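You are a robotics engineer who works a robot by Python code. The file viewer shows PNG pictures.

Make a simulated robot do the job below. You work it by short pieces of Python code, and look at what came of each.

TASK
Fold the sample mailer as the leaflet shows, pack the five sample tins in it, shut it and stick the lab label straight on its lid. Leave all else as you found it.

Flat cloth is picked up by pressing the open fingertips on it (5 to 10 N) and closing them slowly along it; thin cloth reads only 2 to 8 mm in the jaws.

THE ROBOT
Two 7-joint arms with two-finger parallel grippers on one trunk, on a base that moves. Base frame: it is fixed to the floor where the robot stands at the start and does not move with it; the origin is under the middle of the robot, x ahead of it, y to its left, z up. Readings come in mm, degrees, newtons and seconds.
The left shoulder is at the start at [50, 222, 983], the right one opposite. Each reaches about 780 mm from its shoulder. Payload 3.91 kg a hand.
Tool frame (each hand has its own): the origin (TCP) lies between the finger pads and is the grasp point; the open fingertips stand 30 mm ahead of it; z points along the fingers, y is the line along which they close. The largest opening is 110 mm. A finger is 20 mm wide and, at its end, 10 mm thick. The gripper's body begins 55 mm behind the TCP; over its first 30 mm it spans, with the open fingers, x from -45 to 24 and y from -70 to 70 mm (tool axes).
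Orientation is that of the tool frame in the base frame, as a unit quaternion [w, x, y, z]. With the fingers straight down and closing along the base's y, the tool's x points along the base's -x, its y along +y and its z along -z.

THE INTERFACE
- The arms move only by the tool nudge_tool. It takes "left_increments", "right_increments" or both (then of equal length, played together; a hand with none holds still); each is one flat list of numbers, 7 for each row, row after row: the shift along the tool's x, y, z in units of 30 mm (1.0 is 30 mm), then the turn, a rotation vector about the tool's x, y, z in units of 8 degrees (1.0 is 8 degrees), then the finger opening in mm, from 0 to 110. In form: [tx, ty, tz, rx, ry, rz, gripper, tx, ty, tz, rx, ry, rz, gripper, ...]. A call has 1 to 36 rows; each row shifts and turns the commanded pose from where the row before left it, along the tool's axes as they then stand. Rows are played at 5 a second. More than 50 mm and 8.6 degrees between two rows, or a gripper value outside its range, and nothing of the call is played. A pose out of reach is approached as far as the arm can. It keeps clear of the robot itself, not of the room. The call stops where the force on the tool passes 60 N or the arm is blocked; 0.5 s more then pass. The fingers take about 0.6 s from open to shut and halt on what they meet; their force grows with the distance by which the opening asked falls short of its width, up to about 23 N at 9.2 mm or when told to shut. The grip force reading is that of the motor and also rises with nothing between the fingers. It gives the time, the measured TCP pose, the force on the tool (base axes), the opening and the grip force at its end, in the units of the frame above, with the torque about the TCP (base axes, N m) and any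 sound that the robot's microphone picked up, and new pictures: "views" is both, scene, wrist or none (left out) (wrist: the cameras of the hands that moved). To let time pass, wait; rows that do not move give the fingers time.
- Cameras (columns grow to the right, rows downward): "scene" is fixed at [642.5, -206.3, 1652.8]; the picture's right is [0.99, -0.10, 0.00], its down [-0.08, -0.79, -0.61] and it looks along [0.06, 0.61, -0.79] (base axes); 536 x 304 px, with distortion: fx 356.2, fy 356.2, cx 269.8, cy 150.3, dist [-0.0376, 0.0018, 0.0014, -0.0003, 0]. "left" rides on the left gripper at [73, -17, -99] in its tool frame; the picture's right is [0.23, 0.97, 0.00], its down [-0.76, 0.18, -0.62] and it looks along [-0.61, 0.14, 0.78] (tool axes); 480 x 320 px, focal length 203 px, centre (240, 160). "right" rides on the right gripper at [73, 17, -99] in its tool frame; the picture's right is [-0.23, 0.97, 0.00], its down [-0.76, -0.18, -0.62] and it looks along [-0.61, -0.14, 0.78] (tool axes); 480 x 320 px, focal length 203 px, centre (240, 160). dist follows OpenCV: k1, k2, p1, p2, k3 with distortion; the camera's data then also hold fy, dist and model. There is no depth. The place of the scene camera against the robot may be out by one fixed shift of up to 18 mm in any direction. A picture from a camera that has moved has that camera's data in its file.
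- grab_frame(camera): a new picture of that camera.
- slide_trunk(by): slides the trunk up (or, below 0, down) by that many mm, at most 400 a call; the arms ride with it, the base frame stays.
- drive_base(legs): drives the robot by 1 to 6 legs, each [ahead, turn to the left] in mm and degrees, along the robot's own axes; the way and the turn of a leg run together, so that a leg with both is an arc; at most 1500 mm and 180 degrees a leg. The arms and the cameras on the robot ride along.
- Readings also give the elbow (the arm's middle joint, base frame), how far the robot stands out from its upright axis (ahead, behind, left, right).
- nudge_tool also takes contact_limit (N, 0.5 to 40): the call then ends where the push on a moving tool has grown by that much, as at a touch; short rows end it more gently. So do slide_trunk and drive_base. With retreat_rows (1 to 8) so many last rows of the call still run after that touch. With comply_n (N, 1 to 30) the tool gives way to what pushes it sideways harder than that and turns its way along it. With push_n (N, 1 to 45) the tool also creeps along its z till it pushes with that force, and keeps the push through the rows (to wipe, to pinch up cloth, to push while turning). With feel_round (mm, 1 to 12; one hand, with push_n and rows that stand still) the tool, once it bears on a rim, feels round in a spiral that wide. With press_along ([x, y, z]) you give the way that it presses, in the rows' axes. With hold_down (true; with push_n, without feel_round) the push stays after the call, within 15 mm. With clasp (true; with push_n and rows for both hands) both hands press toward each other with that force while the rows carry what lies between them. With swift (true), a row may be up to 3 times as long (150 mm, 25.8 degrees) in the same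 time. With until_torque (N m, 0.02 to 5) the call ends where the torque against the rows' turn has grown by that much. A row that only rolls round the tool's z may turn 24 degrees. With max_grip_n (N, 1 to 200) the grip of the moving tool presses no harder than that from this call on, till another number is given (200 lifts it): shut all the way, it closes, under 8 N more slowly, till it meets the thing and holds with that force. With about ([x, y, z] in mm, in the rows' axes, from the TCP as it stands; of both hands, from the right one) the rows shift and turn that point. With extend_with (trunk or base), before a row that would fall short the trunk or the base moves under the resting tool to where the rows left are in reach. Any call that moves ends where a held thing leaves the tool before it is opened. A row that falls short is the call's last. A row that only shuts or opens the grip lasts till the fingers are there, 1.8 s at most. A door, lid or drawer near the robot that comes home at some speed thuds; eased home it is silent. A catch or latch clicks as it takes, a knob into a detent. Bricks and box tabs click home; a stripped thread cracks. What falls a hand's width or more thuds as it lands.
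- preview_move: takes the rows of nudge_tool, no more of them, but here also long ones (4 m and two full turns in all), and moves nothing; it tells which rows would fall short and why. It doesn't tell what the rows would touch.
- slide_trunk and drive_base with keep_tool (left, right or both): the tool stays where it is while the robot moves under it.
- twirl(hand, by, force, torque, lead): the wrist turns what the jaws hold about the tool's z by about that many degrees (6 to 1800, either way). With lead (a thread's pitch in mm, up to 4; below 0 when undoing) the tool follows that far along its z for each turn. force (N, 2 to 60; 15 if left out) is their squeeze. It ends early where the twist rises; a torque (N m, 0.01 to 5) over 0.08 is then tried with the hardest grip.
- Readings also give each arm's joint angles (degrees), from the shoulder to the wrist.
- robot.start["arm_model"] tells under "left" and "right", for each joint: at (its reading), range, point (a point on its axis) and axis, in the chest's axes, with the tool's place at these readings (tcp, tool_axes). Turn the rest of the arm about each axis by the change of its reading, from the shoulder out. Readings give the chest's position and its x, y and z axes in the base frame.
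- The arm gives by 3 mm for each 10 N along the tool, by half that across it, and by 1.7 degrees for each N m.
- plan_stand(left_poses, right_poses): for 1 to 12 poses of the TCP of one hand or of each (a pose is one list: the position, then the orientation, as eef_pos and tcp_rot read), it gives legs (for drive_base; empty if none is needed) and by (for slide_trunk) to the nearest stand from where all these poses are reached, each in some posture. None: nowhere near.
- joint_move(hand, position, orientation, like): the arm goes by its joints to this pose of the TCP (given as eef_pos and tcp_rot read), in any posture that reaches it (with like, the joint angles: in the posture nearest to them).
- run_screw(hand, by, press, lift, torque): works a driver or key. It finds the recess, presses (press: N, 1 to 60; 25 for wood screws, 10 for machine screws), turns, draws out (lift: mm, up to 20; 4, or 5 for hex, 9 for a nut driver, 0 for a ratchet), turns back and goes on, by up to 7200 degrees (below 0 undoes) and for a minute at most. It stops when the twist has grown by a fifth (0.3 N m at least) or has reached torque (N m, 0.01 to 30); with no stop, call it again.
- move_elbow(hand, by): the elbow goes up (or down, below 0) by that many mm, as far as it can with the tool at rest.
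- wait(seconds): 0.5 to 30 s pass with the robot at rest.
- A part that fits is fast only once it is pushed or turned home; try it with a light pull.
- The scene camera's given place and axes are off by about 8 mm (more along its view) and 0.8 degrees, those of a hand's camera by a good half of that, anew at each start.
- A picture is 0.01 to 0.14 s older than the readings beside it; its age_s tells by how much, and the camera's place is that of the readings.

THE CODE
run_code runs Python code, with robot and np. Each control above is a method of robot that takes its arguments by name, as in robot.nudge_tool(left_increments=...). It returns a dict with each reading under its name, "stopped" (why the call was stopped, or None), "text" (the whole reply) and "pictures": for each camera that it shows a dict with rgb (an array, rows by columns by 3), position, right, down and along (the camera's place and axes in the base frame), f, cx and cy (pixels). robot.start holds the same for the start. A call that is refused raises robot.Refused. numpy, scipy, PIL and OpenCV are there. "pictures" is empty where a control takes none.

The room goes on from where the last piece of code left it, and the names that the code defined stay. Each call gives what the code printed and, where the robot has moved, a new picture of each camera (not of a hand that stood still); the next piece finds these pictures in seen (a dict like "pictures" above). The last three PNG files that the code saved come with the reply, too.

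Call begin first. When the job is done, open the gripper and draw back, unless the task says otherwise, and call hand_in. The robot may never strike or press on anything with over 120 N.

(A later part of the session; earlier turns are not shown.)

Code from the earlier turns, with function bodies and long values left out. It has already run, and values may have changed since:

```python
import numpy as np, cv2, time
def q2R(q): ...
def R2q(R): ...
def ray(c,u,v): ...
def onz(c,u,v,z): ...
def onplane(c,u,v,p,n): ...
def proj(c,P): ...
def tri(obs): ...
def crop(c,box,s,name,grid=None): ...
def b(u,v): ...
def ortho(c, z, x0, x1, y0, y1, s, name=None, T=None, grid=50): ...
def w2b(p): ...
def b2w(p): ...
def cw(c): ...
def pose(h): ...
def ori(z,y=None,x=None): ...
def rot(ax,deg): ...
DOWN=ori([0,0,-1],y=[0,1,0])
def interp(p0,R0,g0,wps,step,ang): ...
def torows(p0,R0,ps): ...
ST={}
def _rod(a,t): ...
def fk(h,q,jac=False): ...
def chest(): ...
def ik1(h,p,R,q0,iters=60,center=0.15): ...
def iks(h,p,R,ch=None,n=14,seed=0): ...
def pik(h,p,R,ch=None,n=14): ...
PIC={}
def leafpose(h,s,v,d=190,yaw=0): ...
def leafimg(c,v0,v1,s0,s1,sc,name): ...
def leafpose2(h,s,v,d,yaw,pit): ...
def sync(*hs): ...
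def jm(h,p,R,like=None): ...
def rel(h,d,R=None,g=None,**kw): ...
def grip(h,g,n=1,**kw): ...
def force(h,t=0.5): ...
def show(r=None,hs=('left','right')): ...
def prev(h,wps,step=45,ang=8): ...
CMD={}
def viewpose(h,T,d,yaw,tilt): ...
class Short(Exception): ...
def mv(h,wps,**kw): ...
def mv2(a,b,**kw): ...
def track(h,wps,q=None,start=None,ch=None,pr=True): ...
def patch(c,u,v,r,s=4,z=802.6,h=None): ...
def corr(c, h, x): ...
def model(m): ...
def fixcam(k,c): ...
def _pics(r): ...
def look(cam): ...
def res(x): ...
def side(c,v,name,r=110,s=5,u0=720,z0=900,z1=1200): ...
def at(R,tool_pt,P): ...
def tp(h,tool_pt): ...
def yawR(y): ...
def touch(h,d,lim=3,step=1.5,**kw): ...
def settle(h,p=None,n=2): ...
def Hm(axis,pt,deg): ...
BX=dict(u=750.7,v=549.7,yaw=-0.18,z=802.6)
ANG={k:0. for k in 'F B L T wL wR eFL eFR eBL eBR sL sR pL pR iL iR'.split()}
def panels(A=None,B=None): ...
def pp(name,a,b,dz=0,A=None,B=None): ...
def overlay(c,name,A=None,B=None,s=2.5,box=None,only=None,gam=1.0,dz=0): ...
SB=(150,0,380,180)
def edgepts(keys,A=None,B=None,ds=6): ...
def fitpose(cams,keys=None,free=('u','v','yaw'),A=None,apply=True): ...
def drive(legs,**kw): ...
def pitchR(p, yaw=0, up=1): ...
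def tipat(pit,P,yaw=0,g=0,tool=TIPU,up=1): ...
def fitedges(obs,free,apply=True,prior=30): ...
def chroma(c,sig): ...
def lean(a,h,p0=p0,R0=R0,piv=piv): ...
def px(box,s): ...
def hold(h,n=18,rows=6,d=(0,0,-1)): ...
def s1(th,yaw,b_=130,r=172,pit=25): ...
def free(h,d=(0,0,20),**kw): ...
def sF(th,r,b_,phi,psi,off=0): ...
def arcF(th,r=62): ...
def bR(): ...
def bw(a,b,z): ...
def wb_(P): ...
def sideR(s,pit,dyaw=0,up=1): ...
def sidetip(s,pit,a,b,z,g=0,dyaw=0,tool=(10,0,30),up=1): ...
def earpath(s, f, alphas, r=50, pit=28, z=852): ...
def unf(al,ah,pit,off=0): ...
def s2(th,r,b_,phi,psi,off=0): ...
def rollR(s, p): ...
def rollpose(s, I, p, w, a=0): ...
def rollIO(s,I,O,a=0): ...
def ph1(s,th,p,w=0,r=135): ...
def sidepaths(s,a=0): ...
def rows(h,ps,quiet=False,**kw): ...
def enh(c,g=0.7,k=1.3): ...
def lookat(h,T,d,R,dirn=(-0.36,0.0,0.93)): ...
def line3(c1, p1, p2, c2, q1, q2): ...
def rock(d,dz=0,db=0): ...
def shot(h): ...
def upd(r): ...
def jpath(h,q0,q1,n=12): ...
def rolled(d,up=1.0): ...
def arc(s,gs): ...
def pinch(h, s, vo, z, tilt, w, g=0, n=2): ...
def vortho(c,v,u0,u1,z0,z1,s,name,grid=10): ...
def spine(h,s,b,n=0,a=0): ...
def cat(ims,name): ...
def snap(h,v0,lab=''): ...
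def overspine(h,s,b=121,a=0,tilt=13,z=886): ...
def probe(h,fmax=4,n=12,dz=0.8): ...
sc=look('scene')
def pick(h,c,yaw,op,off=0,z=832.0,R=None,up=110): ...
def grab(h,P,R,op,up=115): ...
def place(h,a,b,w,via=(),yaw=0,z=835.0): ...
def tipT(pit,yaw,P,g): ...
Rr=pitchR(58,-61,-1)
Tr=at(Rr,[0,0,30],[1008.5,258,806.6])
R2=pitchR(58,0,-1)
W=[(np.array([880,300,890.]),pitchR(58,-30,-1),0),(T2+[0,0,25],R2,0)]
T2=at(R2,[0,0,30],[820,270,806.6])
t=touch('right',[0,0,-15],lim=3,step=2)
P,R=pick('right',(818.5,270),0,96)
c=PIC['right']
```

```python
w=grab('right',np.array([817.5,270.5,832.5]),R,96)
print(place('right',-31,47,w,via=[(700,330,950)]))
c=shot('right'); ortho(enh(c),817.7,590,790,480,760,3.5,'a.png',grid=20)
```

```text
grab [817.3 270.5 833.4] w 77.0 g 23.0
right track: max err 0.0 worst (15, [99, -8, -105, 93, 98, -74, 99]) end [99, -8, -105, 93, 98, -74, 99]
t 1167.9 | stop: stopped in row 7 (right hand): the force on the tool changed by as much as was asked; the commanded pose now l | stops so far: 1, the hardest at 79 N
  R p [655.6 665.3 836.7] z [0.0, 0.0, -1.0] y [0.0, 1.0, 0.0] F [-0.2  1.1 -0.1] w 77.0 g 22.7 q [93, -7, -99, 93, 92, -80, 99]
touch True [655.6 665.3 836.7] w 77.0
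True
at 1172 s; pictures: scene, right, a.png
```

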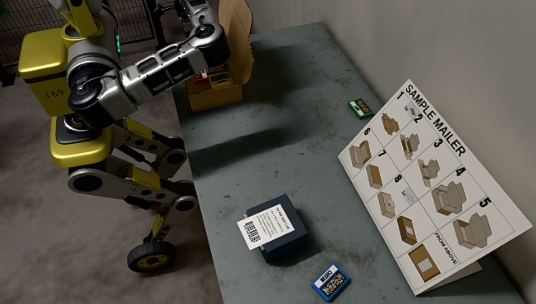

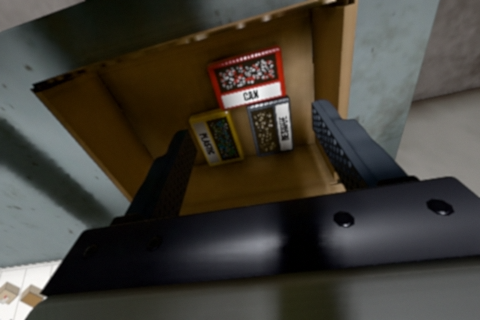

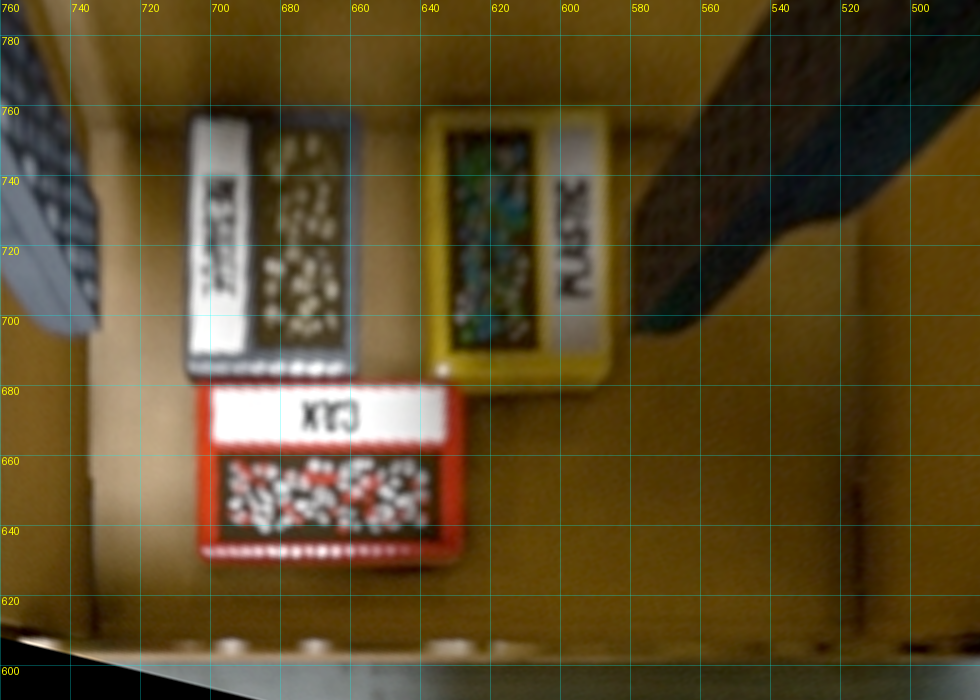

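```python
Rg=pitchR(33,3,1); Tg=at(Rg,[0,0,30],[1138,342,809.6])
W=[(np.array([670,450,960.]),DOWN,100),(np.array([790,270,960.]),yawR(30),100),(np.array([820,270,950.]),yawR(110),100),(np.array([850,280,940.]),yawR(180),100),(np.array([950,310,920.]),pitchR(55,3,1),100),(Tg+[-50,0,55],Rg,100)]
q,e,m=track('right',W+[(Tg,Rg,100)])
if e<3 and m>3:
    mv('right',W)
    c=shot('right'); ortho(enh(c),814.5,1060,1200,270,420,5,'a.png',grid=10); print(c['position'],b2w(ST['right_elbow']))
```

```text
right track: max err 0.0 worst (18, [78, 11, -97, 22, 72, -20, -154]) end [78, 11, -97, 22, 72, -20, -154]
t 1182.7 | stop:  | stops so far: 1, the hardest at 79 N
  R p [1064.2  340.3  879.8] z [0.84, 0.04, -0.55] y [0.05, -1.0, 0.0] F [-0.3  1.  -0.4] w 100.1 g 0.1 q [80, 30, -86, 63, 42, -39, -129]
[1021.7  326.9  990.7] [ 651.4  195.4 1013.9]
at 1183 s; pictures: scene, right, a.png
```

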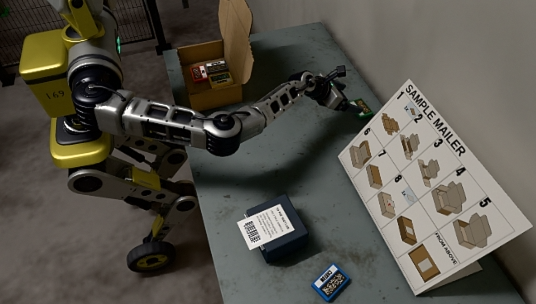

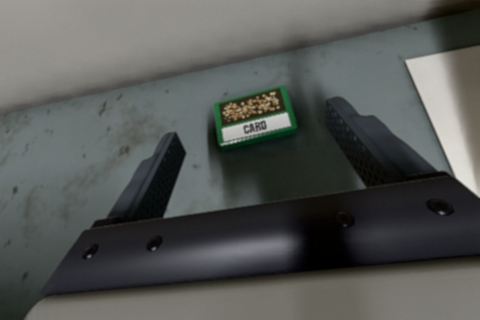

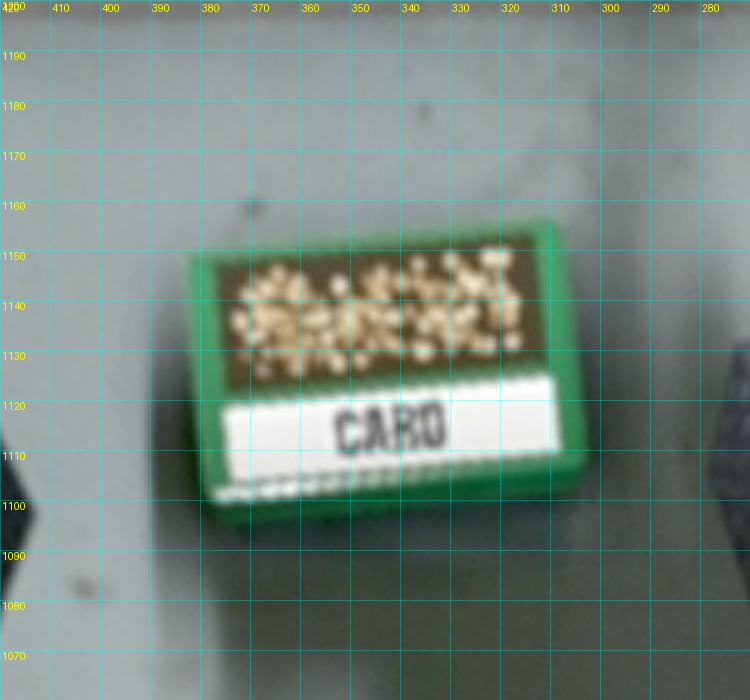

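```python
Rg=pitchR(33,5,1); Tg=at(Rg,[0,0,30],[1140,344,810.0])
q,e,m=track('right',[(Tg+[0,0,22],Rg,98),(Tg,Rg,98)]); assert e<3
mv('right',[(Tg+[-6,0,22],Rg,98)],step=15,quiet=True); settle('right',Tg+[-2,0,22]); show(None,('right',))
mv('right',[(Tg+[0,0,4],Rg,98)],step=6,contact_limit=5,quiet=True); settle('right',Tg+[0,0,3]); show(None,('right',))
w=grab('right',CMD['right'][0]+[0,0,-3],Rg,98,up=16)
rel('right',[-60,-3,25],step=15)
c=shot('right')
```

```text
right track: max err 0.0 worst (7, [77, 10, -88, 20, 73, -21, -165]) end [77, 10, -88, 20, 73, -21, -165]
  R p [1114.5  341.7  849.5] z [0.83, 0.07, -0.55] y [0.08, -1.0, 0.0] F [-0.4 -0.1 -0.5] w 98.4 g 0.0 q [78, 14, -84, 28, 63, -26, -157]
  R p [1115.3  341.9  829.3] z [0.83, 0.07, -0.55] y [0.08, -1.0, 0.0] F [-0.8 -0.3 -1. ] w 98.4 g 0.0 q [76, 10, -82, 20, 68, -23, -165]
grab [1115.7  341.   826.2] w 76.9 g 23.1
t 1192.0 | stop:  | stops so far: 1, the hardest at 79 N
  R p [1055.6  337.9  866.3] z [0.83, 0.07, -0.55] y [0.08, -1.0, -0.0] F [-0.4 -0.9 -0.5] w 76.9 g 22.6 q [80, 32, -89, 64, 42, -36, -128]
at 1192 s; pictures: scene, right
```

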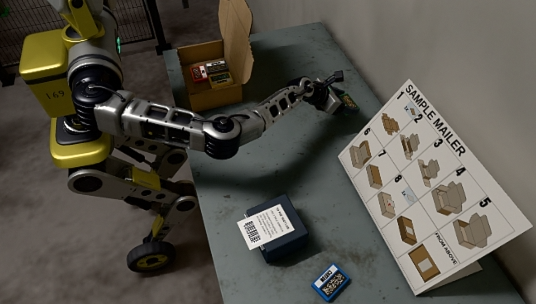

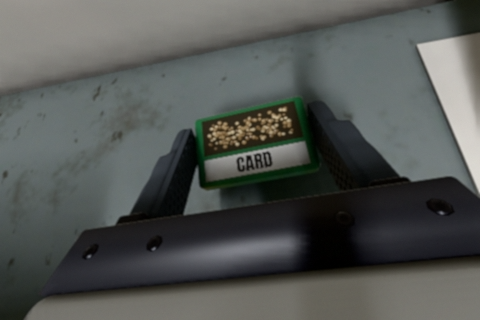

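```python
R2=pitchR(33,0,1); T2=at(R2,[0,0,30],[905,290,810])
W=[(T2+[0,0,30],R2,0),(T2+[0,0,10],R2,0)]
q,e,m=track('right',W+[(T2,R2,0)]); assert e<3 and m>3
mv('right',W,step=25,quiet=True)
t=touch('right',[0,0,-15],lim=3,step=2); print(t,pose('right')[0],b2w(ST['right_elbow']))
grip('right',98,3,quiet=True); sync('right')
rel('right',[0,0,40],step=10,quiet=True)
W=[(np.array([880,285,920.]),pitchR(60,0,1),98),(np.array([850,280,930.]),yawR(180),98),(np.array([850,280,930.]),yawR(90),98),(np.array([870,285,920.]),DOWN,98)]
q,e,m=track('right',W); assert e<3 and m>3
mv('right',W,quiet=True)
P,R=pick('right',(893,290),0,96)
c=PIC['right']; ortho(enh(c),814.5,835,955,225,355,6,'a.png',grid=10); show(None,('right',))
```

```text
right track: max err 0.0 worst (29, [71, 62, -87, 115, 20, -55, -103]) end [66, 61, -87, 113, 15, -53, -100]
t 1196.7 | stop: stopped in row 7 (right hand): the force on the tool changed by as much as was asked; the commanded pose now l | stops so far: 1, the hardest at 79 N
  R p [879.7 288.3 825.8] z [0.84, 0.01, -0.54] y [0.01, -1.0, 0.0] F [-0.2  0.   1. ] w 76.9 g 23.4 q [66, 61, -87, 112, 14, -52, -101]
True [879.7 288.3 825.8] [537.8  73.4 996.8]
right track: max err 0.0 worst (19, [97, 46, -89, 82, 94, -96, -144]) end [106, 41, -107, 76, 103, -87, 33]
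right track: max err 0.0 worst (20, [92, 38, -87, 68, 90, -95, 31]) end [87, 38, -92, 68, 89, -86, 31]
  R p [893.6 290.5 856.7] z [0.0, 0.0, -1.0] y [0.01, 1.0, 0.0] F [-1.1  0.3 -0.6] w 95.8 g 0.0 q [85, 38, -84, 68, 86, -91, 31]
at 1209 s; pictures: scene, right, a.png
```

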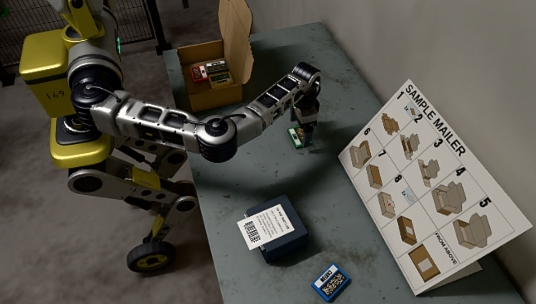

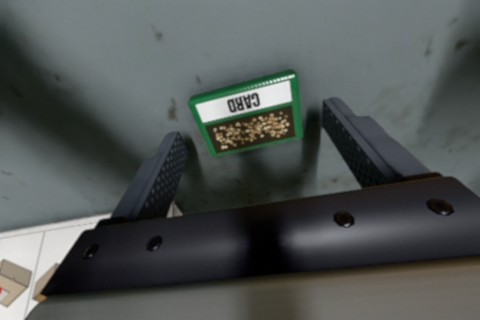

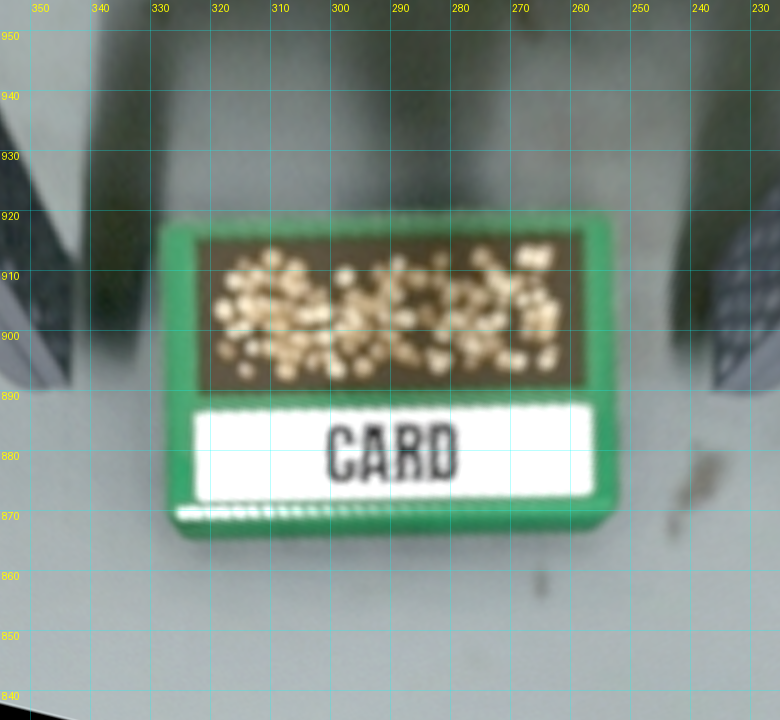

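```python
w=grab('right',np.array([894,290,832.5]),R,96)
print(place('right',-32,-46.5,w,via=[(800,290,950),(690,340,950)]))
c=shot('right'); ortho(enh(c),817.7,590,790,480,760,3.5,'a.png',grid=20)
for pit in(90,75,65,55):
    Rb=pitchR(pit,-64,-1); print(pit); pik('right',at(Rb,[0,0,30],[805,-145,805]),Rb,n=6)
print(onz(sc,243,210,885),onz(sc,285.5,194,885),onz(sc,308,232,885),onz(sc,266,251,885))
```

```text
grab [893.9 288.8 830.6] w 77.2 g 23.3
right track: max err 0.0 worst (16, [97, 43, -87, 78, 94, -99, 36]) end [101, 9, -107, 111, 95, -72, 100]
t 1225.3 | stop: stopped in row 9 (right hand): the force on the tool changed by as much as was asked; the commanded pose now l | stops so far: 1, the hardest at 79 N
  R p [652.5 572.1 834.1] z [-0.0, -0.0, -1.0] y [0.0, 1.0, -0.0] F [-0.1  0.2  1.9] w 77.2 g 23.2 q [87, 12, -94, 111, 86, -87, 100]
touch True [652.5 572.1 834.1] w 77.2
True
90
right no ik
75
r [ 70  36  51  30 -39 -83   8] margin 28 elbow [611. 139. 993.]
r [ 62  50  -2  30  18 -86  23] margin 28 elbow [569. 100. 987.]
r [ 69  59 -47  30  55 -80  31] margin 28 elbow [ 550.   80. 1013.]
r [  83   62  -89   30  -96   72 -146] margin 26 elbow [ 546.   74. 1042.]
65
r [  80   72  -88   53 -107   65 -130] margin 42 elbow [ 501.   51. 1042.]
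r [ 48  64 -28  53  46 -78  43] margin 37 elbow [505.  64. 981.]
r [ 62  25  58  53 -42 -79   0] margin 36 elbow [627. 186. 948.]
r [-61 122  12  53 118 -44  48] margin 5 elbow [ 539.   76. 1121.]
55
r [ 59  76 -64  66  54 -64  62] margin 51 elbow [ 473.   43. 1020.]
r [  77   77  -89   66 -120   60 -115] margin 44 elbow [ 476.   42. 1041.]
r [ 52  20  54  66 -34 -75   1] margin 40 elbow [614. 209. 903.]
r [ 32  63 -13  66  34 -75  50] margin 40 elbow [479.  63. 953.]
[656.   55.4 885. ] [767.7  66.1 885. ] [783.3 -44.7 885. ] [677.5 -58.4 885. ]
at 1229 s; pictures: scene, right, a.png
```

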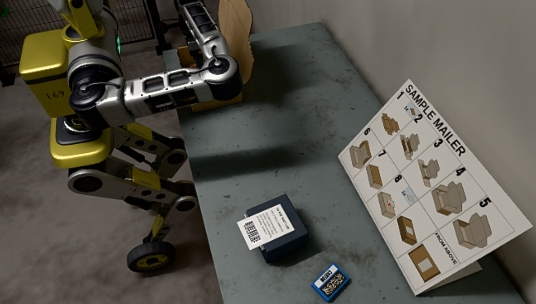

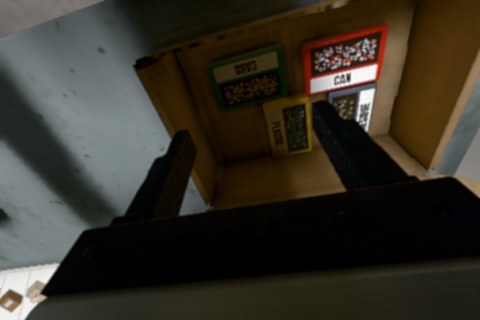

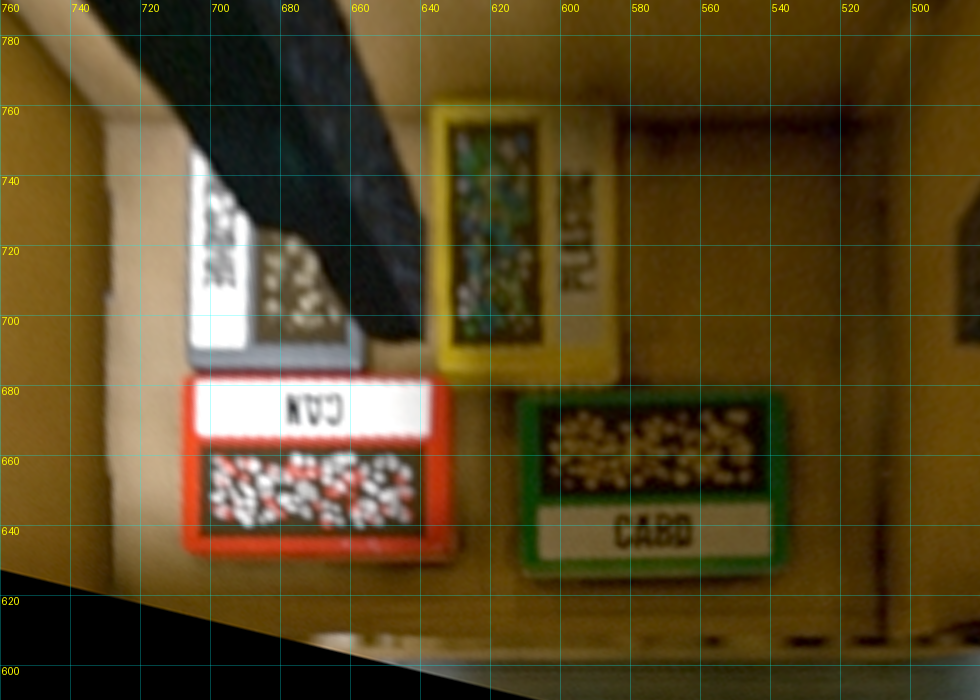

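```python
Rb=pitchR(76,-64,1); Tb=at(Rb,[0,0,30],[805,-147,804])
W=[(np.array([680,400,960.]),DOWN,98),(np.array([780,220,970.]),yawR(30),98),(np.array([790,100,975.]),yawR(116),98),(np.array([795,-110,960.]),pitchR(72,-64,1),98),(Tb+[0,0,65],Rb,98)]
q,e,m=track('right',W+[(Tb,Rb,98)])
if e<3 and m>3:
    mv('right',W)
    c=shot('right'); ortho(enh(c),814.5,730,880,-220,-60,5,'a.png',grid=10); print(c['position'],b2w(ST['right_elbow']))
```

```text
right track: max err 0.0 worst (15, [116, 68, -106, 83, 99, -100, -90]) end [86, 59, -98, 24, 92, -71, -150]
t 1236.1 | stop:  | stops so far: 1, the hardest at 79 N
  R p [ 804.9 -139.3  893.9] z [0.11, -0.21, -0.97] y [-0.9, -0.44, -0.0] F [0.8 0.  0.5] w 98.2 g 0.0 q [88, 58, -74, 24, 70, -82, -151]
[ 813.2 -184.7 1001.2] [ 559.1   82.3 1062.5]
at 1237 s; pictures: scene, right, a.png
```

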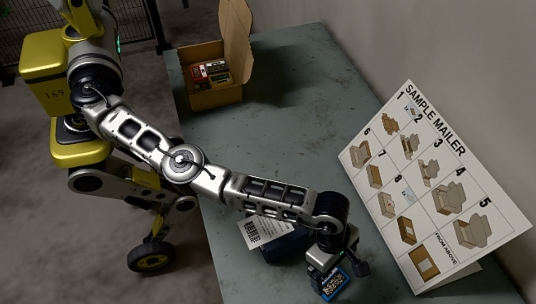

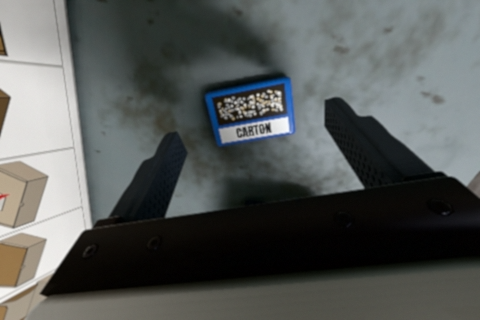

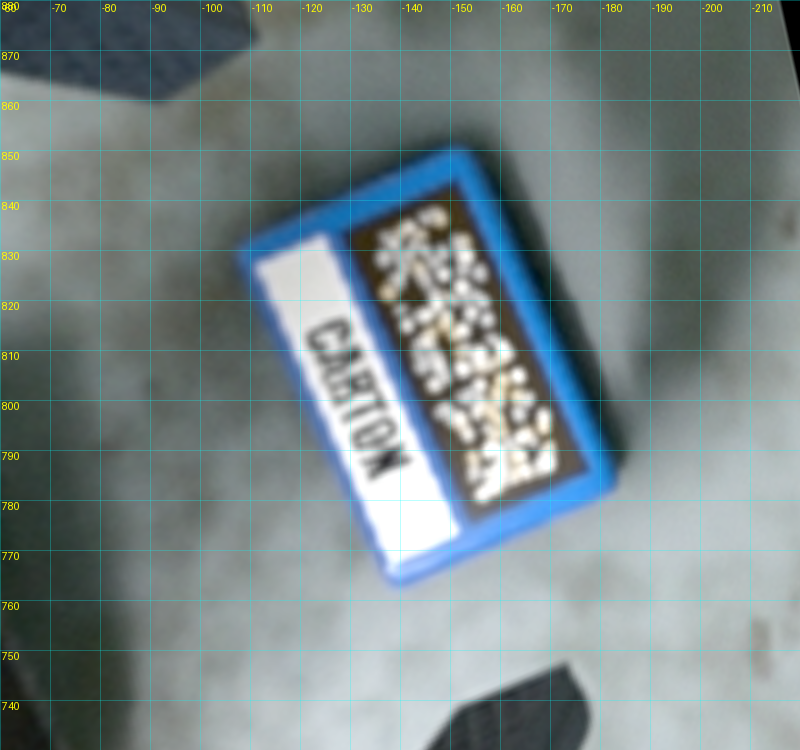

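```python
Rb=pitchR(76,-65.5,1); Tb=at(Rb,[0,0,30],[806.5,-145,804.2])
mv('right',[(Tb+[0,0,24],Rb,98)],step=15,quiet=True); settle('right',Tb+[0,0,24])
w=grab('right',Tb,Rb,98,up=50)
R2=pitchR(76,-90,1); T2=at(R2,[0,0,30],[830,240,804.2])
W=[(np.array([815,-100,955.]),Rb,0),(np.array([830,120,955.]),pitchR(76,-80,1),0),(T2+[0,0,80],R2,0),(T2+[0,0,10],R2,0)]
q,e,m=track('right',W); assert e<3 and m>3
mv('right',W,step=25,quiet=True)
t=touch('right',[0,0,-15],lim=3,step=2); print(t,pose('right')[0])
grip('right',96,3,quiet=True); sync('right')
rel('right',[0,0,45],step=12,quiet=True)
mv('right',[(np.array([825,240,900.]),yawR(45),72),(np.array([820,240,900.]),DOWN,72)],quiet=True)
P,R=pick('right',(830,240),0,72,off=-13)
c=PIC['right']; ortho(enh(c),814.5,770,890,175,305,6,'a.png',grid=10); show(None,('right',))
```

```text
grab [ 802.8 -137.7  836.4] w 77.2 g 23.5
right track: max err 0.0 worst (12, [99, 60, -88, 81, 79, -103, -81]) end [96, 47, -106, 89, 84, -88, -48]
t 1249.9 | stop: stopped in row 7 (right hand): the force on the tool changed by as much as was asked; the commanded pose now l | stops so far: 1, the hardest at 79 N
  R p [831.  246.9 834.7] z [-0.0, -0.24, -0.97] y [-1.0, -0.0, 0.0] F [0.6 0.5 0.6] w 77.2 g 22.6 q [78, 48, -82, 89, 72, -98, -50]
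True [831.  246.9 834.7]
right track: max err 0.0 worst (16, [83, 55, -75, 91, 86, -99, 35]) end [79, 56, -82, 91, 84, -89, 35]
  R p [819.3 241.3 856.2] z [0.0, 0.0, -1.0] y [0.0, 1.0, 0.0] F [-0.2 -0.2 -0.1] w 71.7 g 0.1 q [75, 55, -72, 91, 81, -95, 35]
at 1258 s; pictures: scene, right, a.png
```

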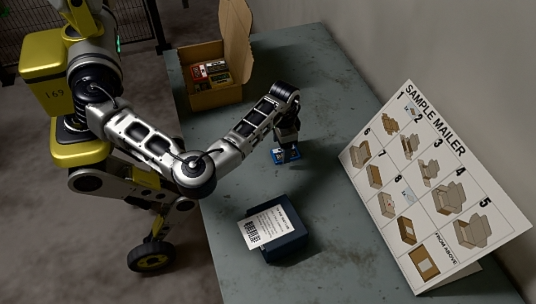

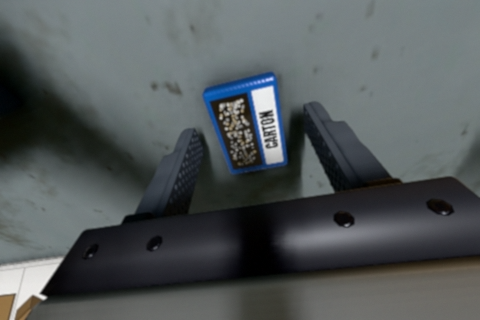

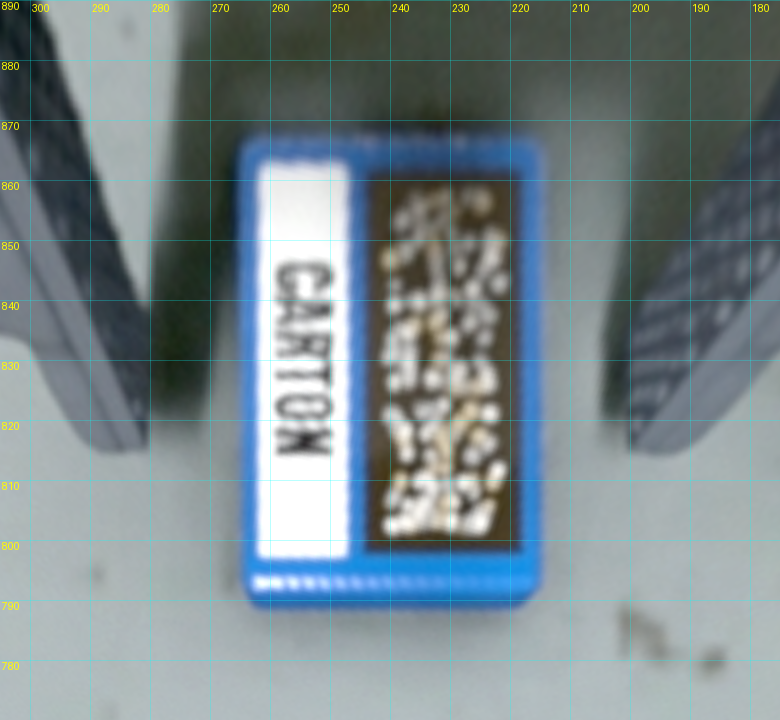

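```python
w=grab('right',np.array([817,240,832.5]),R,72)
Rr=yawR(BX['yaw']); P=bw(25,-71,835)
W=[(np.array([700,330,950.]),Rr,0),(P+[0,0,112],Rr,0)]
q,e,m=track('right',W+[(P,Rr,0)]); assert e<3 and m>3
mv('right',W,quiet=True); settle('right',P+[0,0,112])
r=mv('right',[(P+[0,0,22],Rr,0)],step=8,contact_limit=4,quiet=True)
if not r['stopped']:
    settle('right',P+[0,0,22]); t=touch('right',[0,0,-28],lim=3,step=2); print(t,pose('right')[0])
    if t and pose('right')[0][2]<839:
        rel('right',[0,0,2],quiet=True); rel('right',[0,6,0],step=2,quiet=True); t=touch('right',[0,0,-6],lim=3,step=1.5); print(t,pose('right')[0])
        grip('right',w+5,3,quiet=True); sync('right'); rel('right',[0,0,20],step=7,quiet=True); rel('right',[0,0,92],step=25,quiet=True)
        mv('right',[(bw(0,0,950),Rr,4)],quiet=True)
c=shot('right'); ortho(enh(c),817.7,590,790,480,760,3.5,'a.png',grid=20)
```

```text
grab [816.8 240.4 831.3] w 50.8 g 23.1
right track: max err 0.0 worst (10, [87, 57, -72, 99, 91, -105, 43]) end [98, 15, -106, 104, 94, -75, 88]
t 1273.6 | stop: stopped in row 7 (right hand): the force on the tool changed by as much as was asked; the commanded pose now l | stops so far: 1, the hardest at 79 N
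  R p [711.1 547.7 847.4] z [-0.0, 0.0, -1.0] y [0.0, 1.0, 0.0] F [-0.  -0.2  1.3] w 50.8 g 23.1 q [83, 17, -88, 104, 84, -91, 88]
True [711.1 547.7 847.4]
at 1274 s; pictures: scene, right, a.png
```

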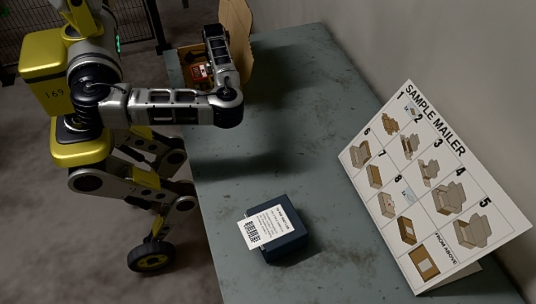

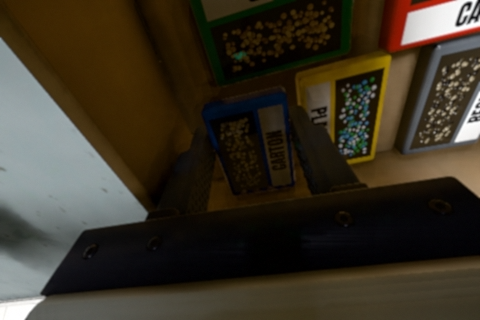

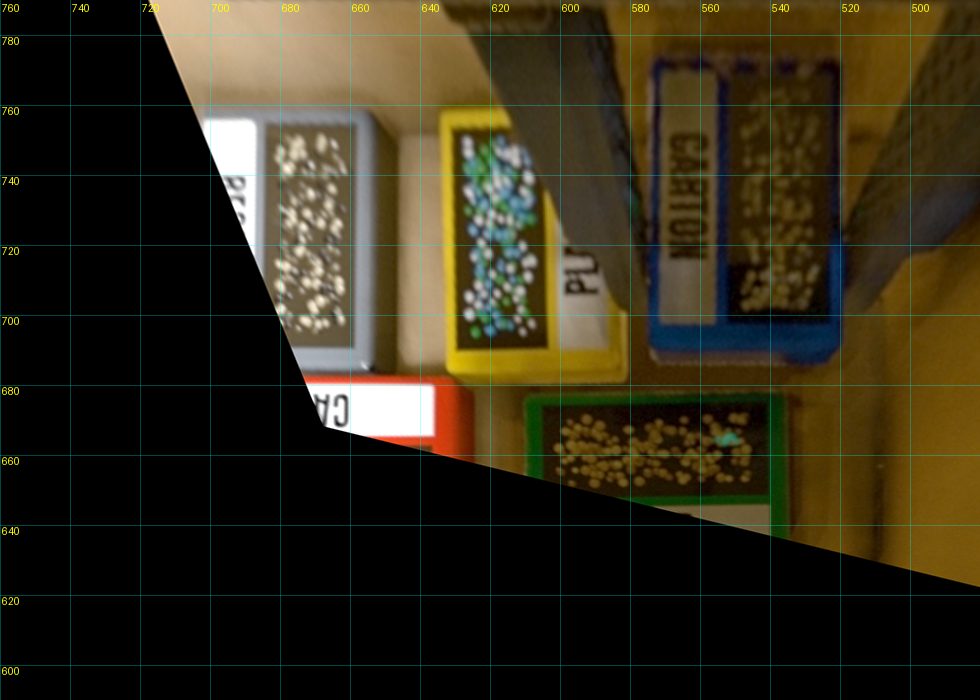

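```python
free('right',[0,0,4]); rel('right',[0,-4.5,0],step=2,quiet=True); print(pose('right')[0])
t=touch('right',[0,0,-22],lim=3,step=2); print(t,pose('right')[0])
if t and pose('right')[0][2]<839:
    free('right',[0,0,2.5]); rel('right',[0,10,0],step=2,quiet=True); t=touch('right',[0,0,-7],lim=3,step=1.5); print(t,pose('right')[0])
    grip('right',w+5,3,quiet=True); sync('right'); rel('right',[0,0,20],step=7,quiet=True); rel('right',[0,0,92],step=25,quiet=True)
    mv('right',[(bw(0,0,950),Rr,4)],quiet=True)
c=shot('right'); ortho(enh(c),817.7,590,790,480,760,3.5,'a.png',grid=20)
```

```text
[711.  542.4 850. ]
t 1278.1 | stop: stopped in row 10 (right hand): the force on the tool changed by as much as was asked; the commanded pose now  | stops so far: 1, the hardest at 79 N
  R p [709.5 542.7 833.9] z [-0.0, 0.0, -1.0] y [0.0, 1.0, 0.0] F [-0.3 -1.1  0.3] w 50.8 g 22.7 q [82, 18, -89, 105, 82, -90, 87]
True [709.5 542.7 833.9]
t 1281.6 | stop: stopped in row 5 (right hand): the force on the tool changed by as much as was asked; the commanded pose now l | stops so far: 1, the hardest at 79 N
  R p [711.6 552.6 834.5] z [0.0, 0.0, -1.0] y [0.0, 1.0, 0.0] F [-0.1  0.1 -0.4] w 50.8 g 23.0 q [82, 16, -89, 103, 82, -90, 87]
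True [711.6 552.6 834.5]
at 1286 s; pictures: scene, right, a.png
```

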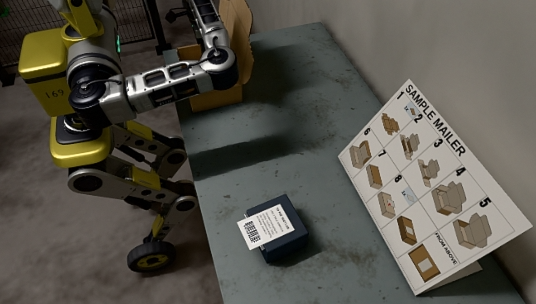

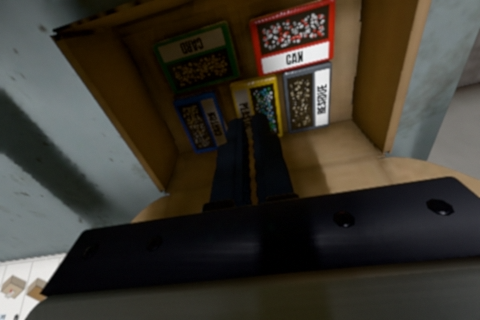

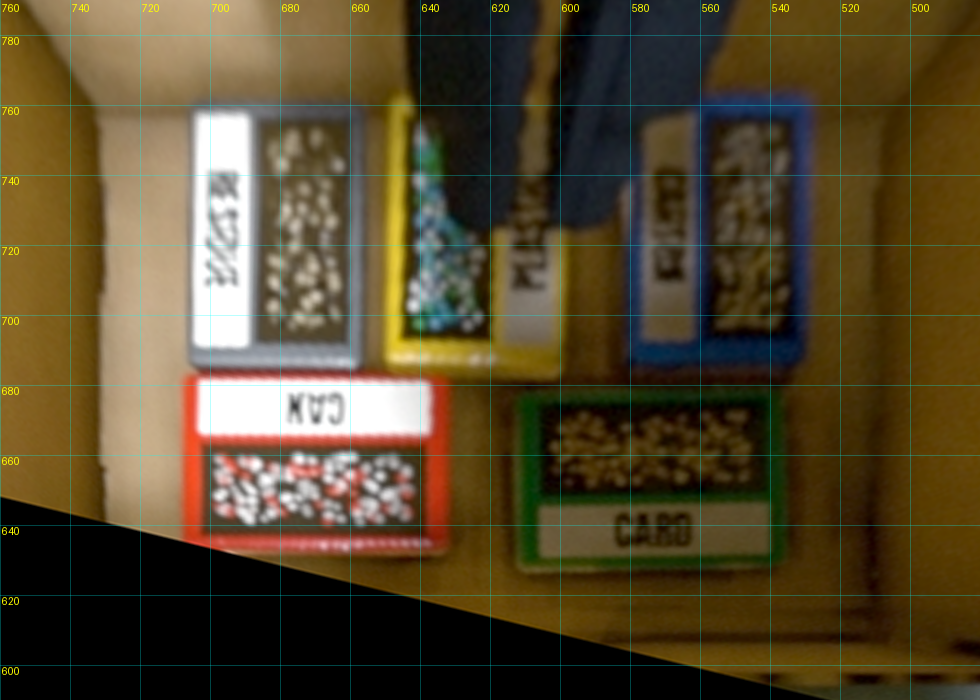

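```python
mv('right',[(np.array([680,560,950.]),DOWN,4)],quiet=True)
r=upd(robot.slide_trunk(by=70)); sync(); show(r); print(chest()[0])
def lidf(al):
    t=np.radians(al); B=bR(); return bw(81.5,0,876.5),B@[-np.cos(t),0,np.sin(t)],B@[0,1,0],B@[-np.sin(t),0,-np.cos(t)]
def wingpose(s,w,al,d=42,r=95,p=30,gap=0):
    H,er,eb,en=lidf(al); t=np.radians(w); ew=s*eb*np.cos(t)+en*np.sin(t); no=s*eb*np.sin(t)-en*np.cos(t)
    R=rollR(s,p); T=H+r*er+s*114.5*eb+d*ew+no*(1.6+gap+10*abs(no@R[:,0])+10*abs(no@R[:,1]))
    return (T-R@[0,0,30],R,0)
pre=wingpose(1,0,108,d=100,gap=8)
WL=[(np.array([700,900,1020.]),rollR(1,60),0),pre,wingpose(1,0,108,gap=8)]+[wingpose(1,w,100) for w in range(15,130,15)]
track('left',WL)
def holdpose(b,op,pit=104,a=8): R=pitchR(pit,BX['yaw'],-1); return (at(R,[-10,0,30],bw(a+10,b,817.5)),R,op)
HR=holdpose(-30,60); print(HR[0]); track('right',[(HR[0]+[-45,0,120],HR[1],60),(HR[0]+[-10,0,30],HR[1],60),HR])
mv('left',WL[:2])
c=shot('left'); ANG.update(F=90,B=90,L=-16); overlay(enh(c),'a.png'); overlay(look('scene'),'b.png',box=SB,s=4)
```

```text
t 1288.6 | stop:  | stops so far: 1, the hardest at 79 N
  L p [ 668.6  858.6 1060.6] z [0.0, 0.01, -1.0] y [0.01, 1.0, 0.01] F [-0.3  0.3  0.1] w 4.1 g 0.0 q [84, 73, -58, 122, 103, -113, 51]
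  R p [ 679.2  560.3 1016.1] z [-0.0, 0.0, -1.0] y [0.01, 1.0, 0.0] F [ 0.1  0.1 -0.2] w 4.3 g 0.0 q [94, 14, -80, 107, 97, -99, 94]
[ 336.9  549.1 1131.8]
left track: max err 0.0 worst (11, [82, 79, -60, 118, 107, -104, 41]) end [52, 69, -52, 105, 132, -66, 21]
[701.7 588.4 849. ]
right track: max err 0.0 worst (21, [95, 12, -85, 103, 103, -94, 93]) end [84, 6, -101, 86, 99, -80, 78]
t 1291.1 | stop:  | stops so far: 1, the hardest at 79 N
  L p [817.9 856.1 976.4] z [-0.0, -0.87, -0.5] y [0.0, 0.5, -0.87] F [ 0.2  0.4 -0.7] w 0.0 g 18.0 q [62, 61, -59, 70, 136, -87, 4]
at 1292 s; pictures: scene, right, left, a.png, b.png
```

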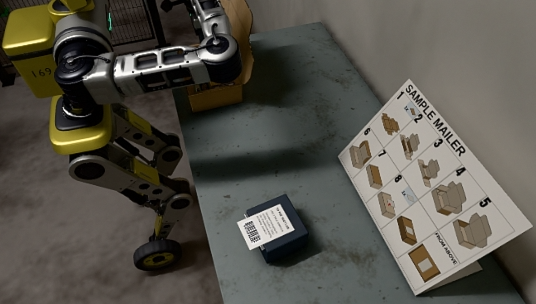

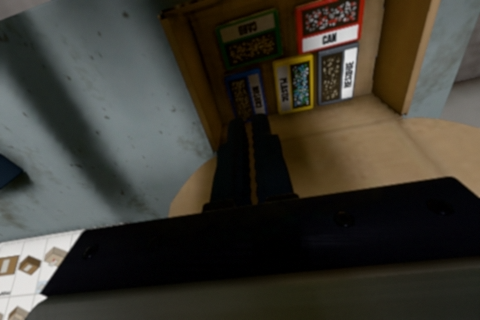

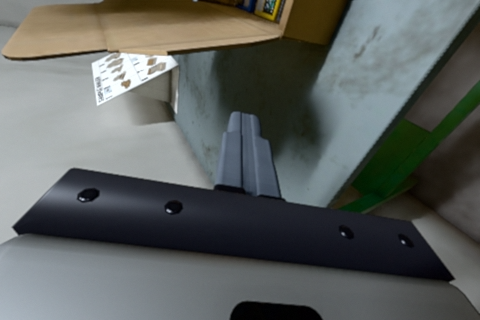

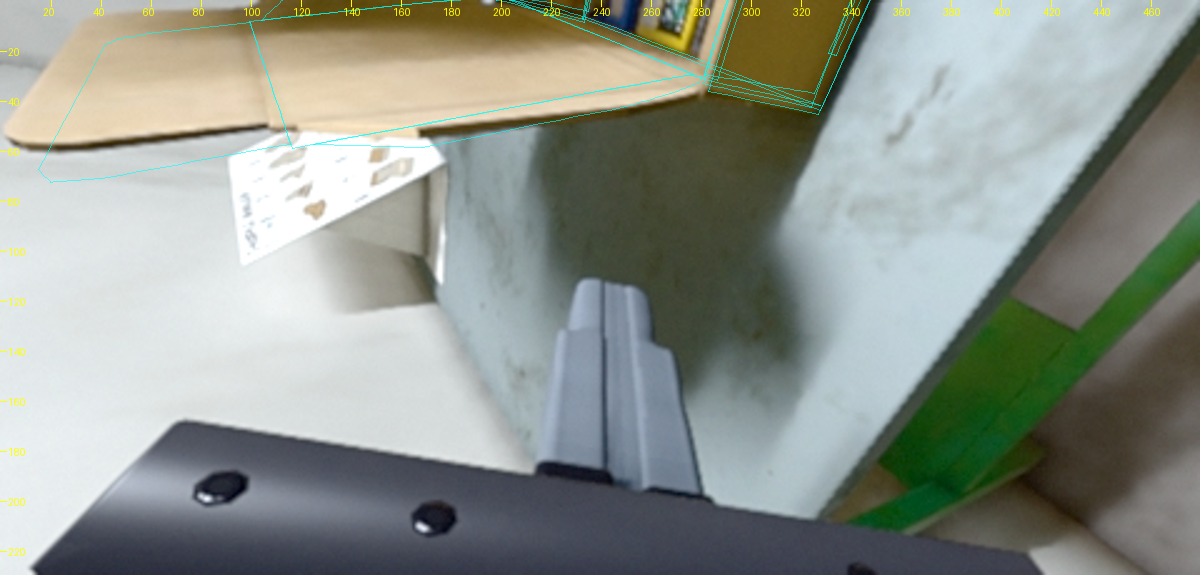

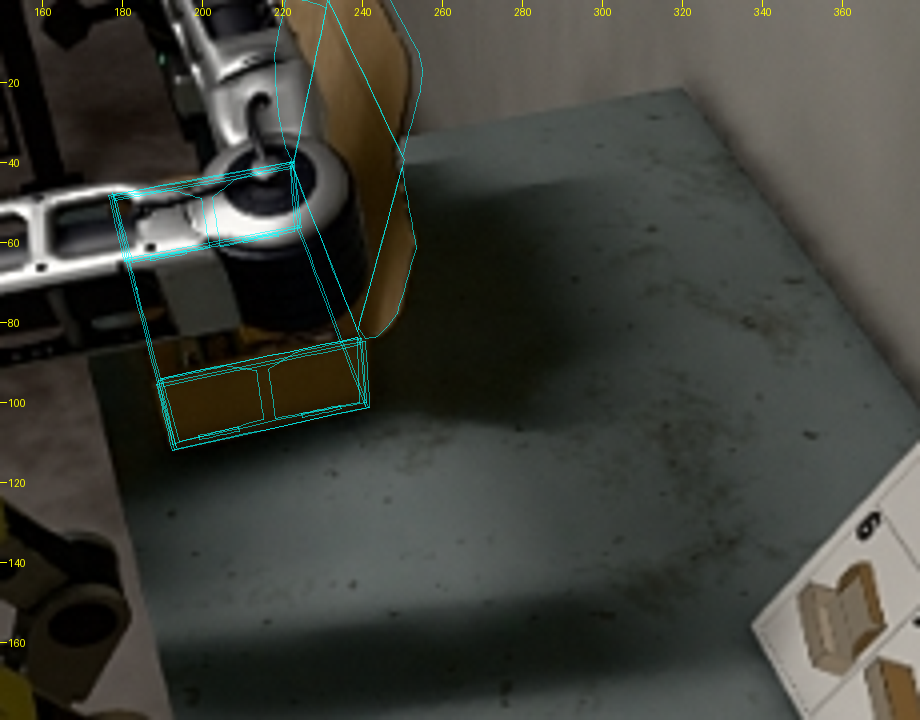

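```python
obs=[(c,48,57,'T',(315.5,110),(368,110)),(c,106,50.8,'T',(315.5,110),None),(c,168,53,'wL',(228,180.5),None),(c,119,51,'wL',(286,180.5),None)]
fitedges(obs,('L','wL'))
overlay(enh(c),'a.png')
mv('right',[(HR[0]+[-45,0,120],HR[1],60),(HR[0]+[-12,0,25],HR[1],60)],step=15,contact_limit=4)
mv('right',[(HR[0]+[0,0,8],HR[1],60)],step=3,contact_limit=4)
c=look('left'); crop(enh(c),(0,0,400,120),3,'b.png',20)
```

```text
fit {'L': -14.8, 'wL': 16.8} res [  5.3   2.3   0.8  -5.8 -19.4   8.8 -52.9  -4.2   0.7 -25.1]
t 1298.3 | stop:  | stops so far: 1, the hardest at 79 N
  R p [690.  590.6 876.8] z [-0.24, -0.0, -0.97] y [0.0, 1.0, -0.0] F [ 0.5  0.6 -0.1] w 60.2 g 0.0 q [78, 8, -90, 90, 92, -91, 82]
t 1300.2 | stop:  | stops so far: 1, the hardest at 79 N
  R p [702.8 588.2 858.2] z [-0.24, -0.0, -0.97] y [0.0, 1.0, -0.0] F [ 0.6  0.5 -0.1] w 60.2 g 0.1 q [76, 7, -91, 86, 91, -90, 79]
at 1300 s; pictures: scene, right, a.png, b.png
```

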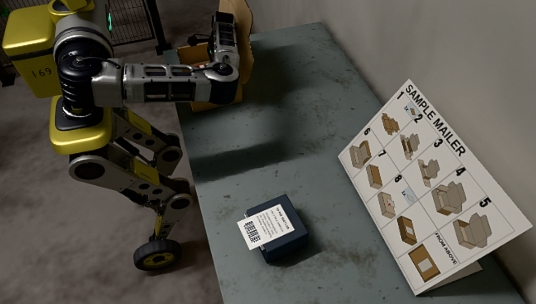

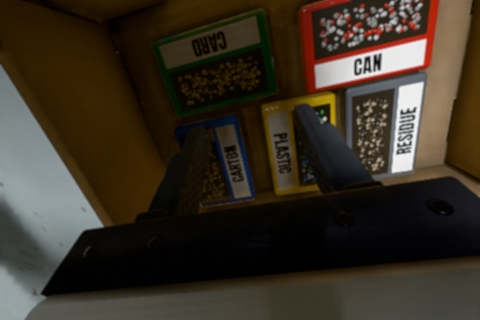

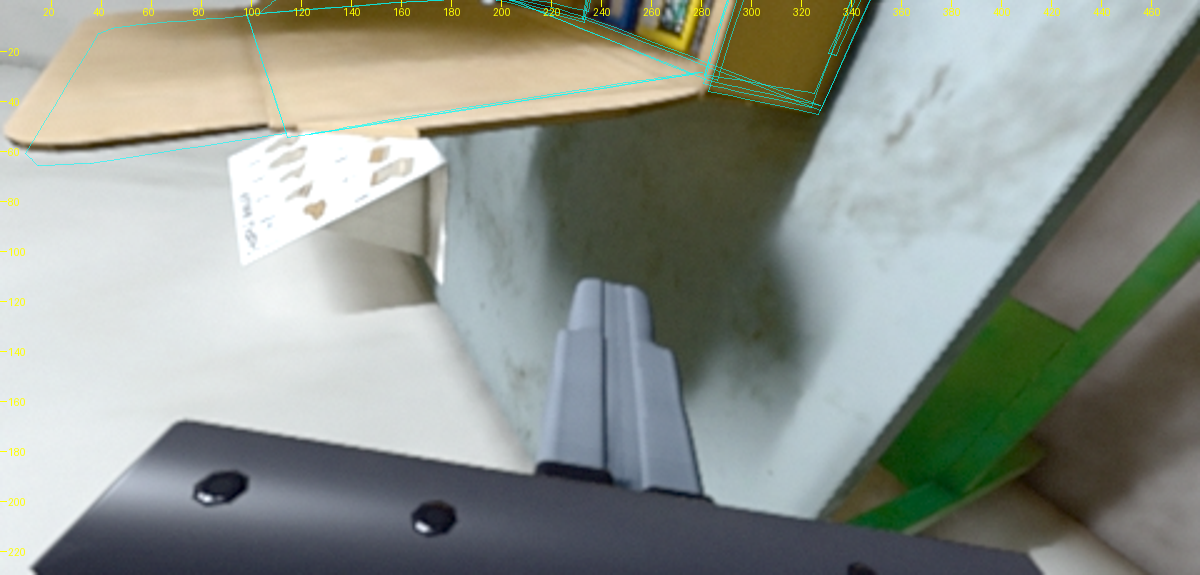

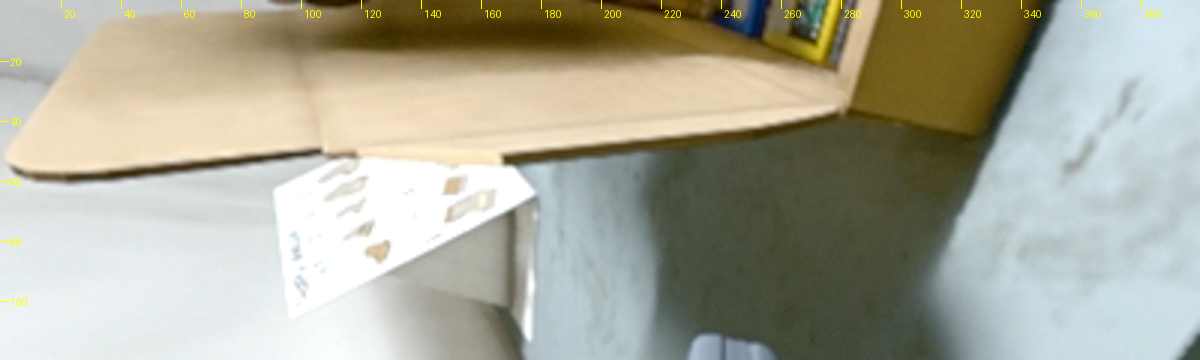

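```python
ANG.update(B=88.5,L=-12,wL=14)
t=touch('right',[0,0,-14],lim=6,step=2); print(t,pose('right')[0])
hold('right',20)
mv('left',[wingpose(1,0,106,gap=8)],step=8,contact_limit=4)
def fl(h): print('   F',b2w(ST[h+'_ft_force']),'T',b2w(ST[h+'_wrist_torque']).round(2).tolist())
for w_ in(15,30,45,60):
    r=mv('left',[wingpose(1,w_,101)],step=4,contact_limit=9,quiet=True,tail=2)
    print(w_,pose('left')[0],b2w(ST['left_ft_force']),'R',b2w(ST['right_ft_force']))
    if r['stopped']: break
c=shot('left'); overlay(enh(c),'a.png',A=dict(wL=60,L=-10))
```

```text
t 1302.2 | stop: stopped in row 7 (right hand): the force on the tool changed by as much as was asked; the commanded pose now l | stops so far: 1, the hardest at 79 N
  R p [702.3 589.2 848.8] z [-0.25, -0.0, -0.97] y [-0.0, 1.0, -0.0] F [-0.3  0.5  0.9] w 60.1 g 0.1 q [75, 7, -91, 85, 90, -89, 79]
True [702.3 589.2 848.8]
t 1303.6 | stop:  | stops so far: 1, the hardest at 79 N
  R p [702.4 589.2 848.4] z [-0.25, 0.0, -0.97] y [-0.0, 1.0, 0.0] F [-4.  -3.  17.8] w 60.3 g 0.1 q [75, 7, -91, 85, 90, -89, 78]
t 1307.1 | stop:  | stops so far: 1, the hardest at 79 N
  L p [815.3 797.3 978.8] z [-0.0, -0.86, -0.5] y [0.0, 0.5, -0.86] F [ 0.5 -0.3 -0.3] w 0.0 g 17.9 q [61, 60, -58, 80, 134, -78, 11]
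15 [789.4 799.  985. ] [0.6 0.2 0.2] R [-2.5 -4.2 19.4]
30 [779.5 797.5 988.9] [ 2.3 -0.6 -0.5] R [-2.5 -3.2 20.8]
45 [769.1 795.2 990.2] [ 4.2 -0.  -1.4] R [-2.  -3.9 20.9]
60 [758.4 789.  992.4] [ 3.1  1.7 -2.6] R [-1.7 -4.9 20.2]
at 1314 s; pictures: scene, right, left, a.png
```

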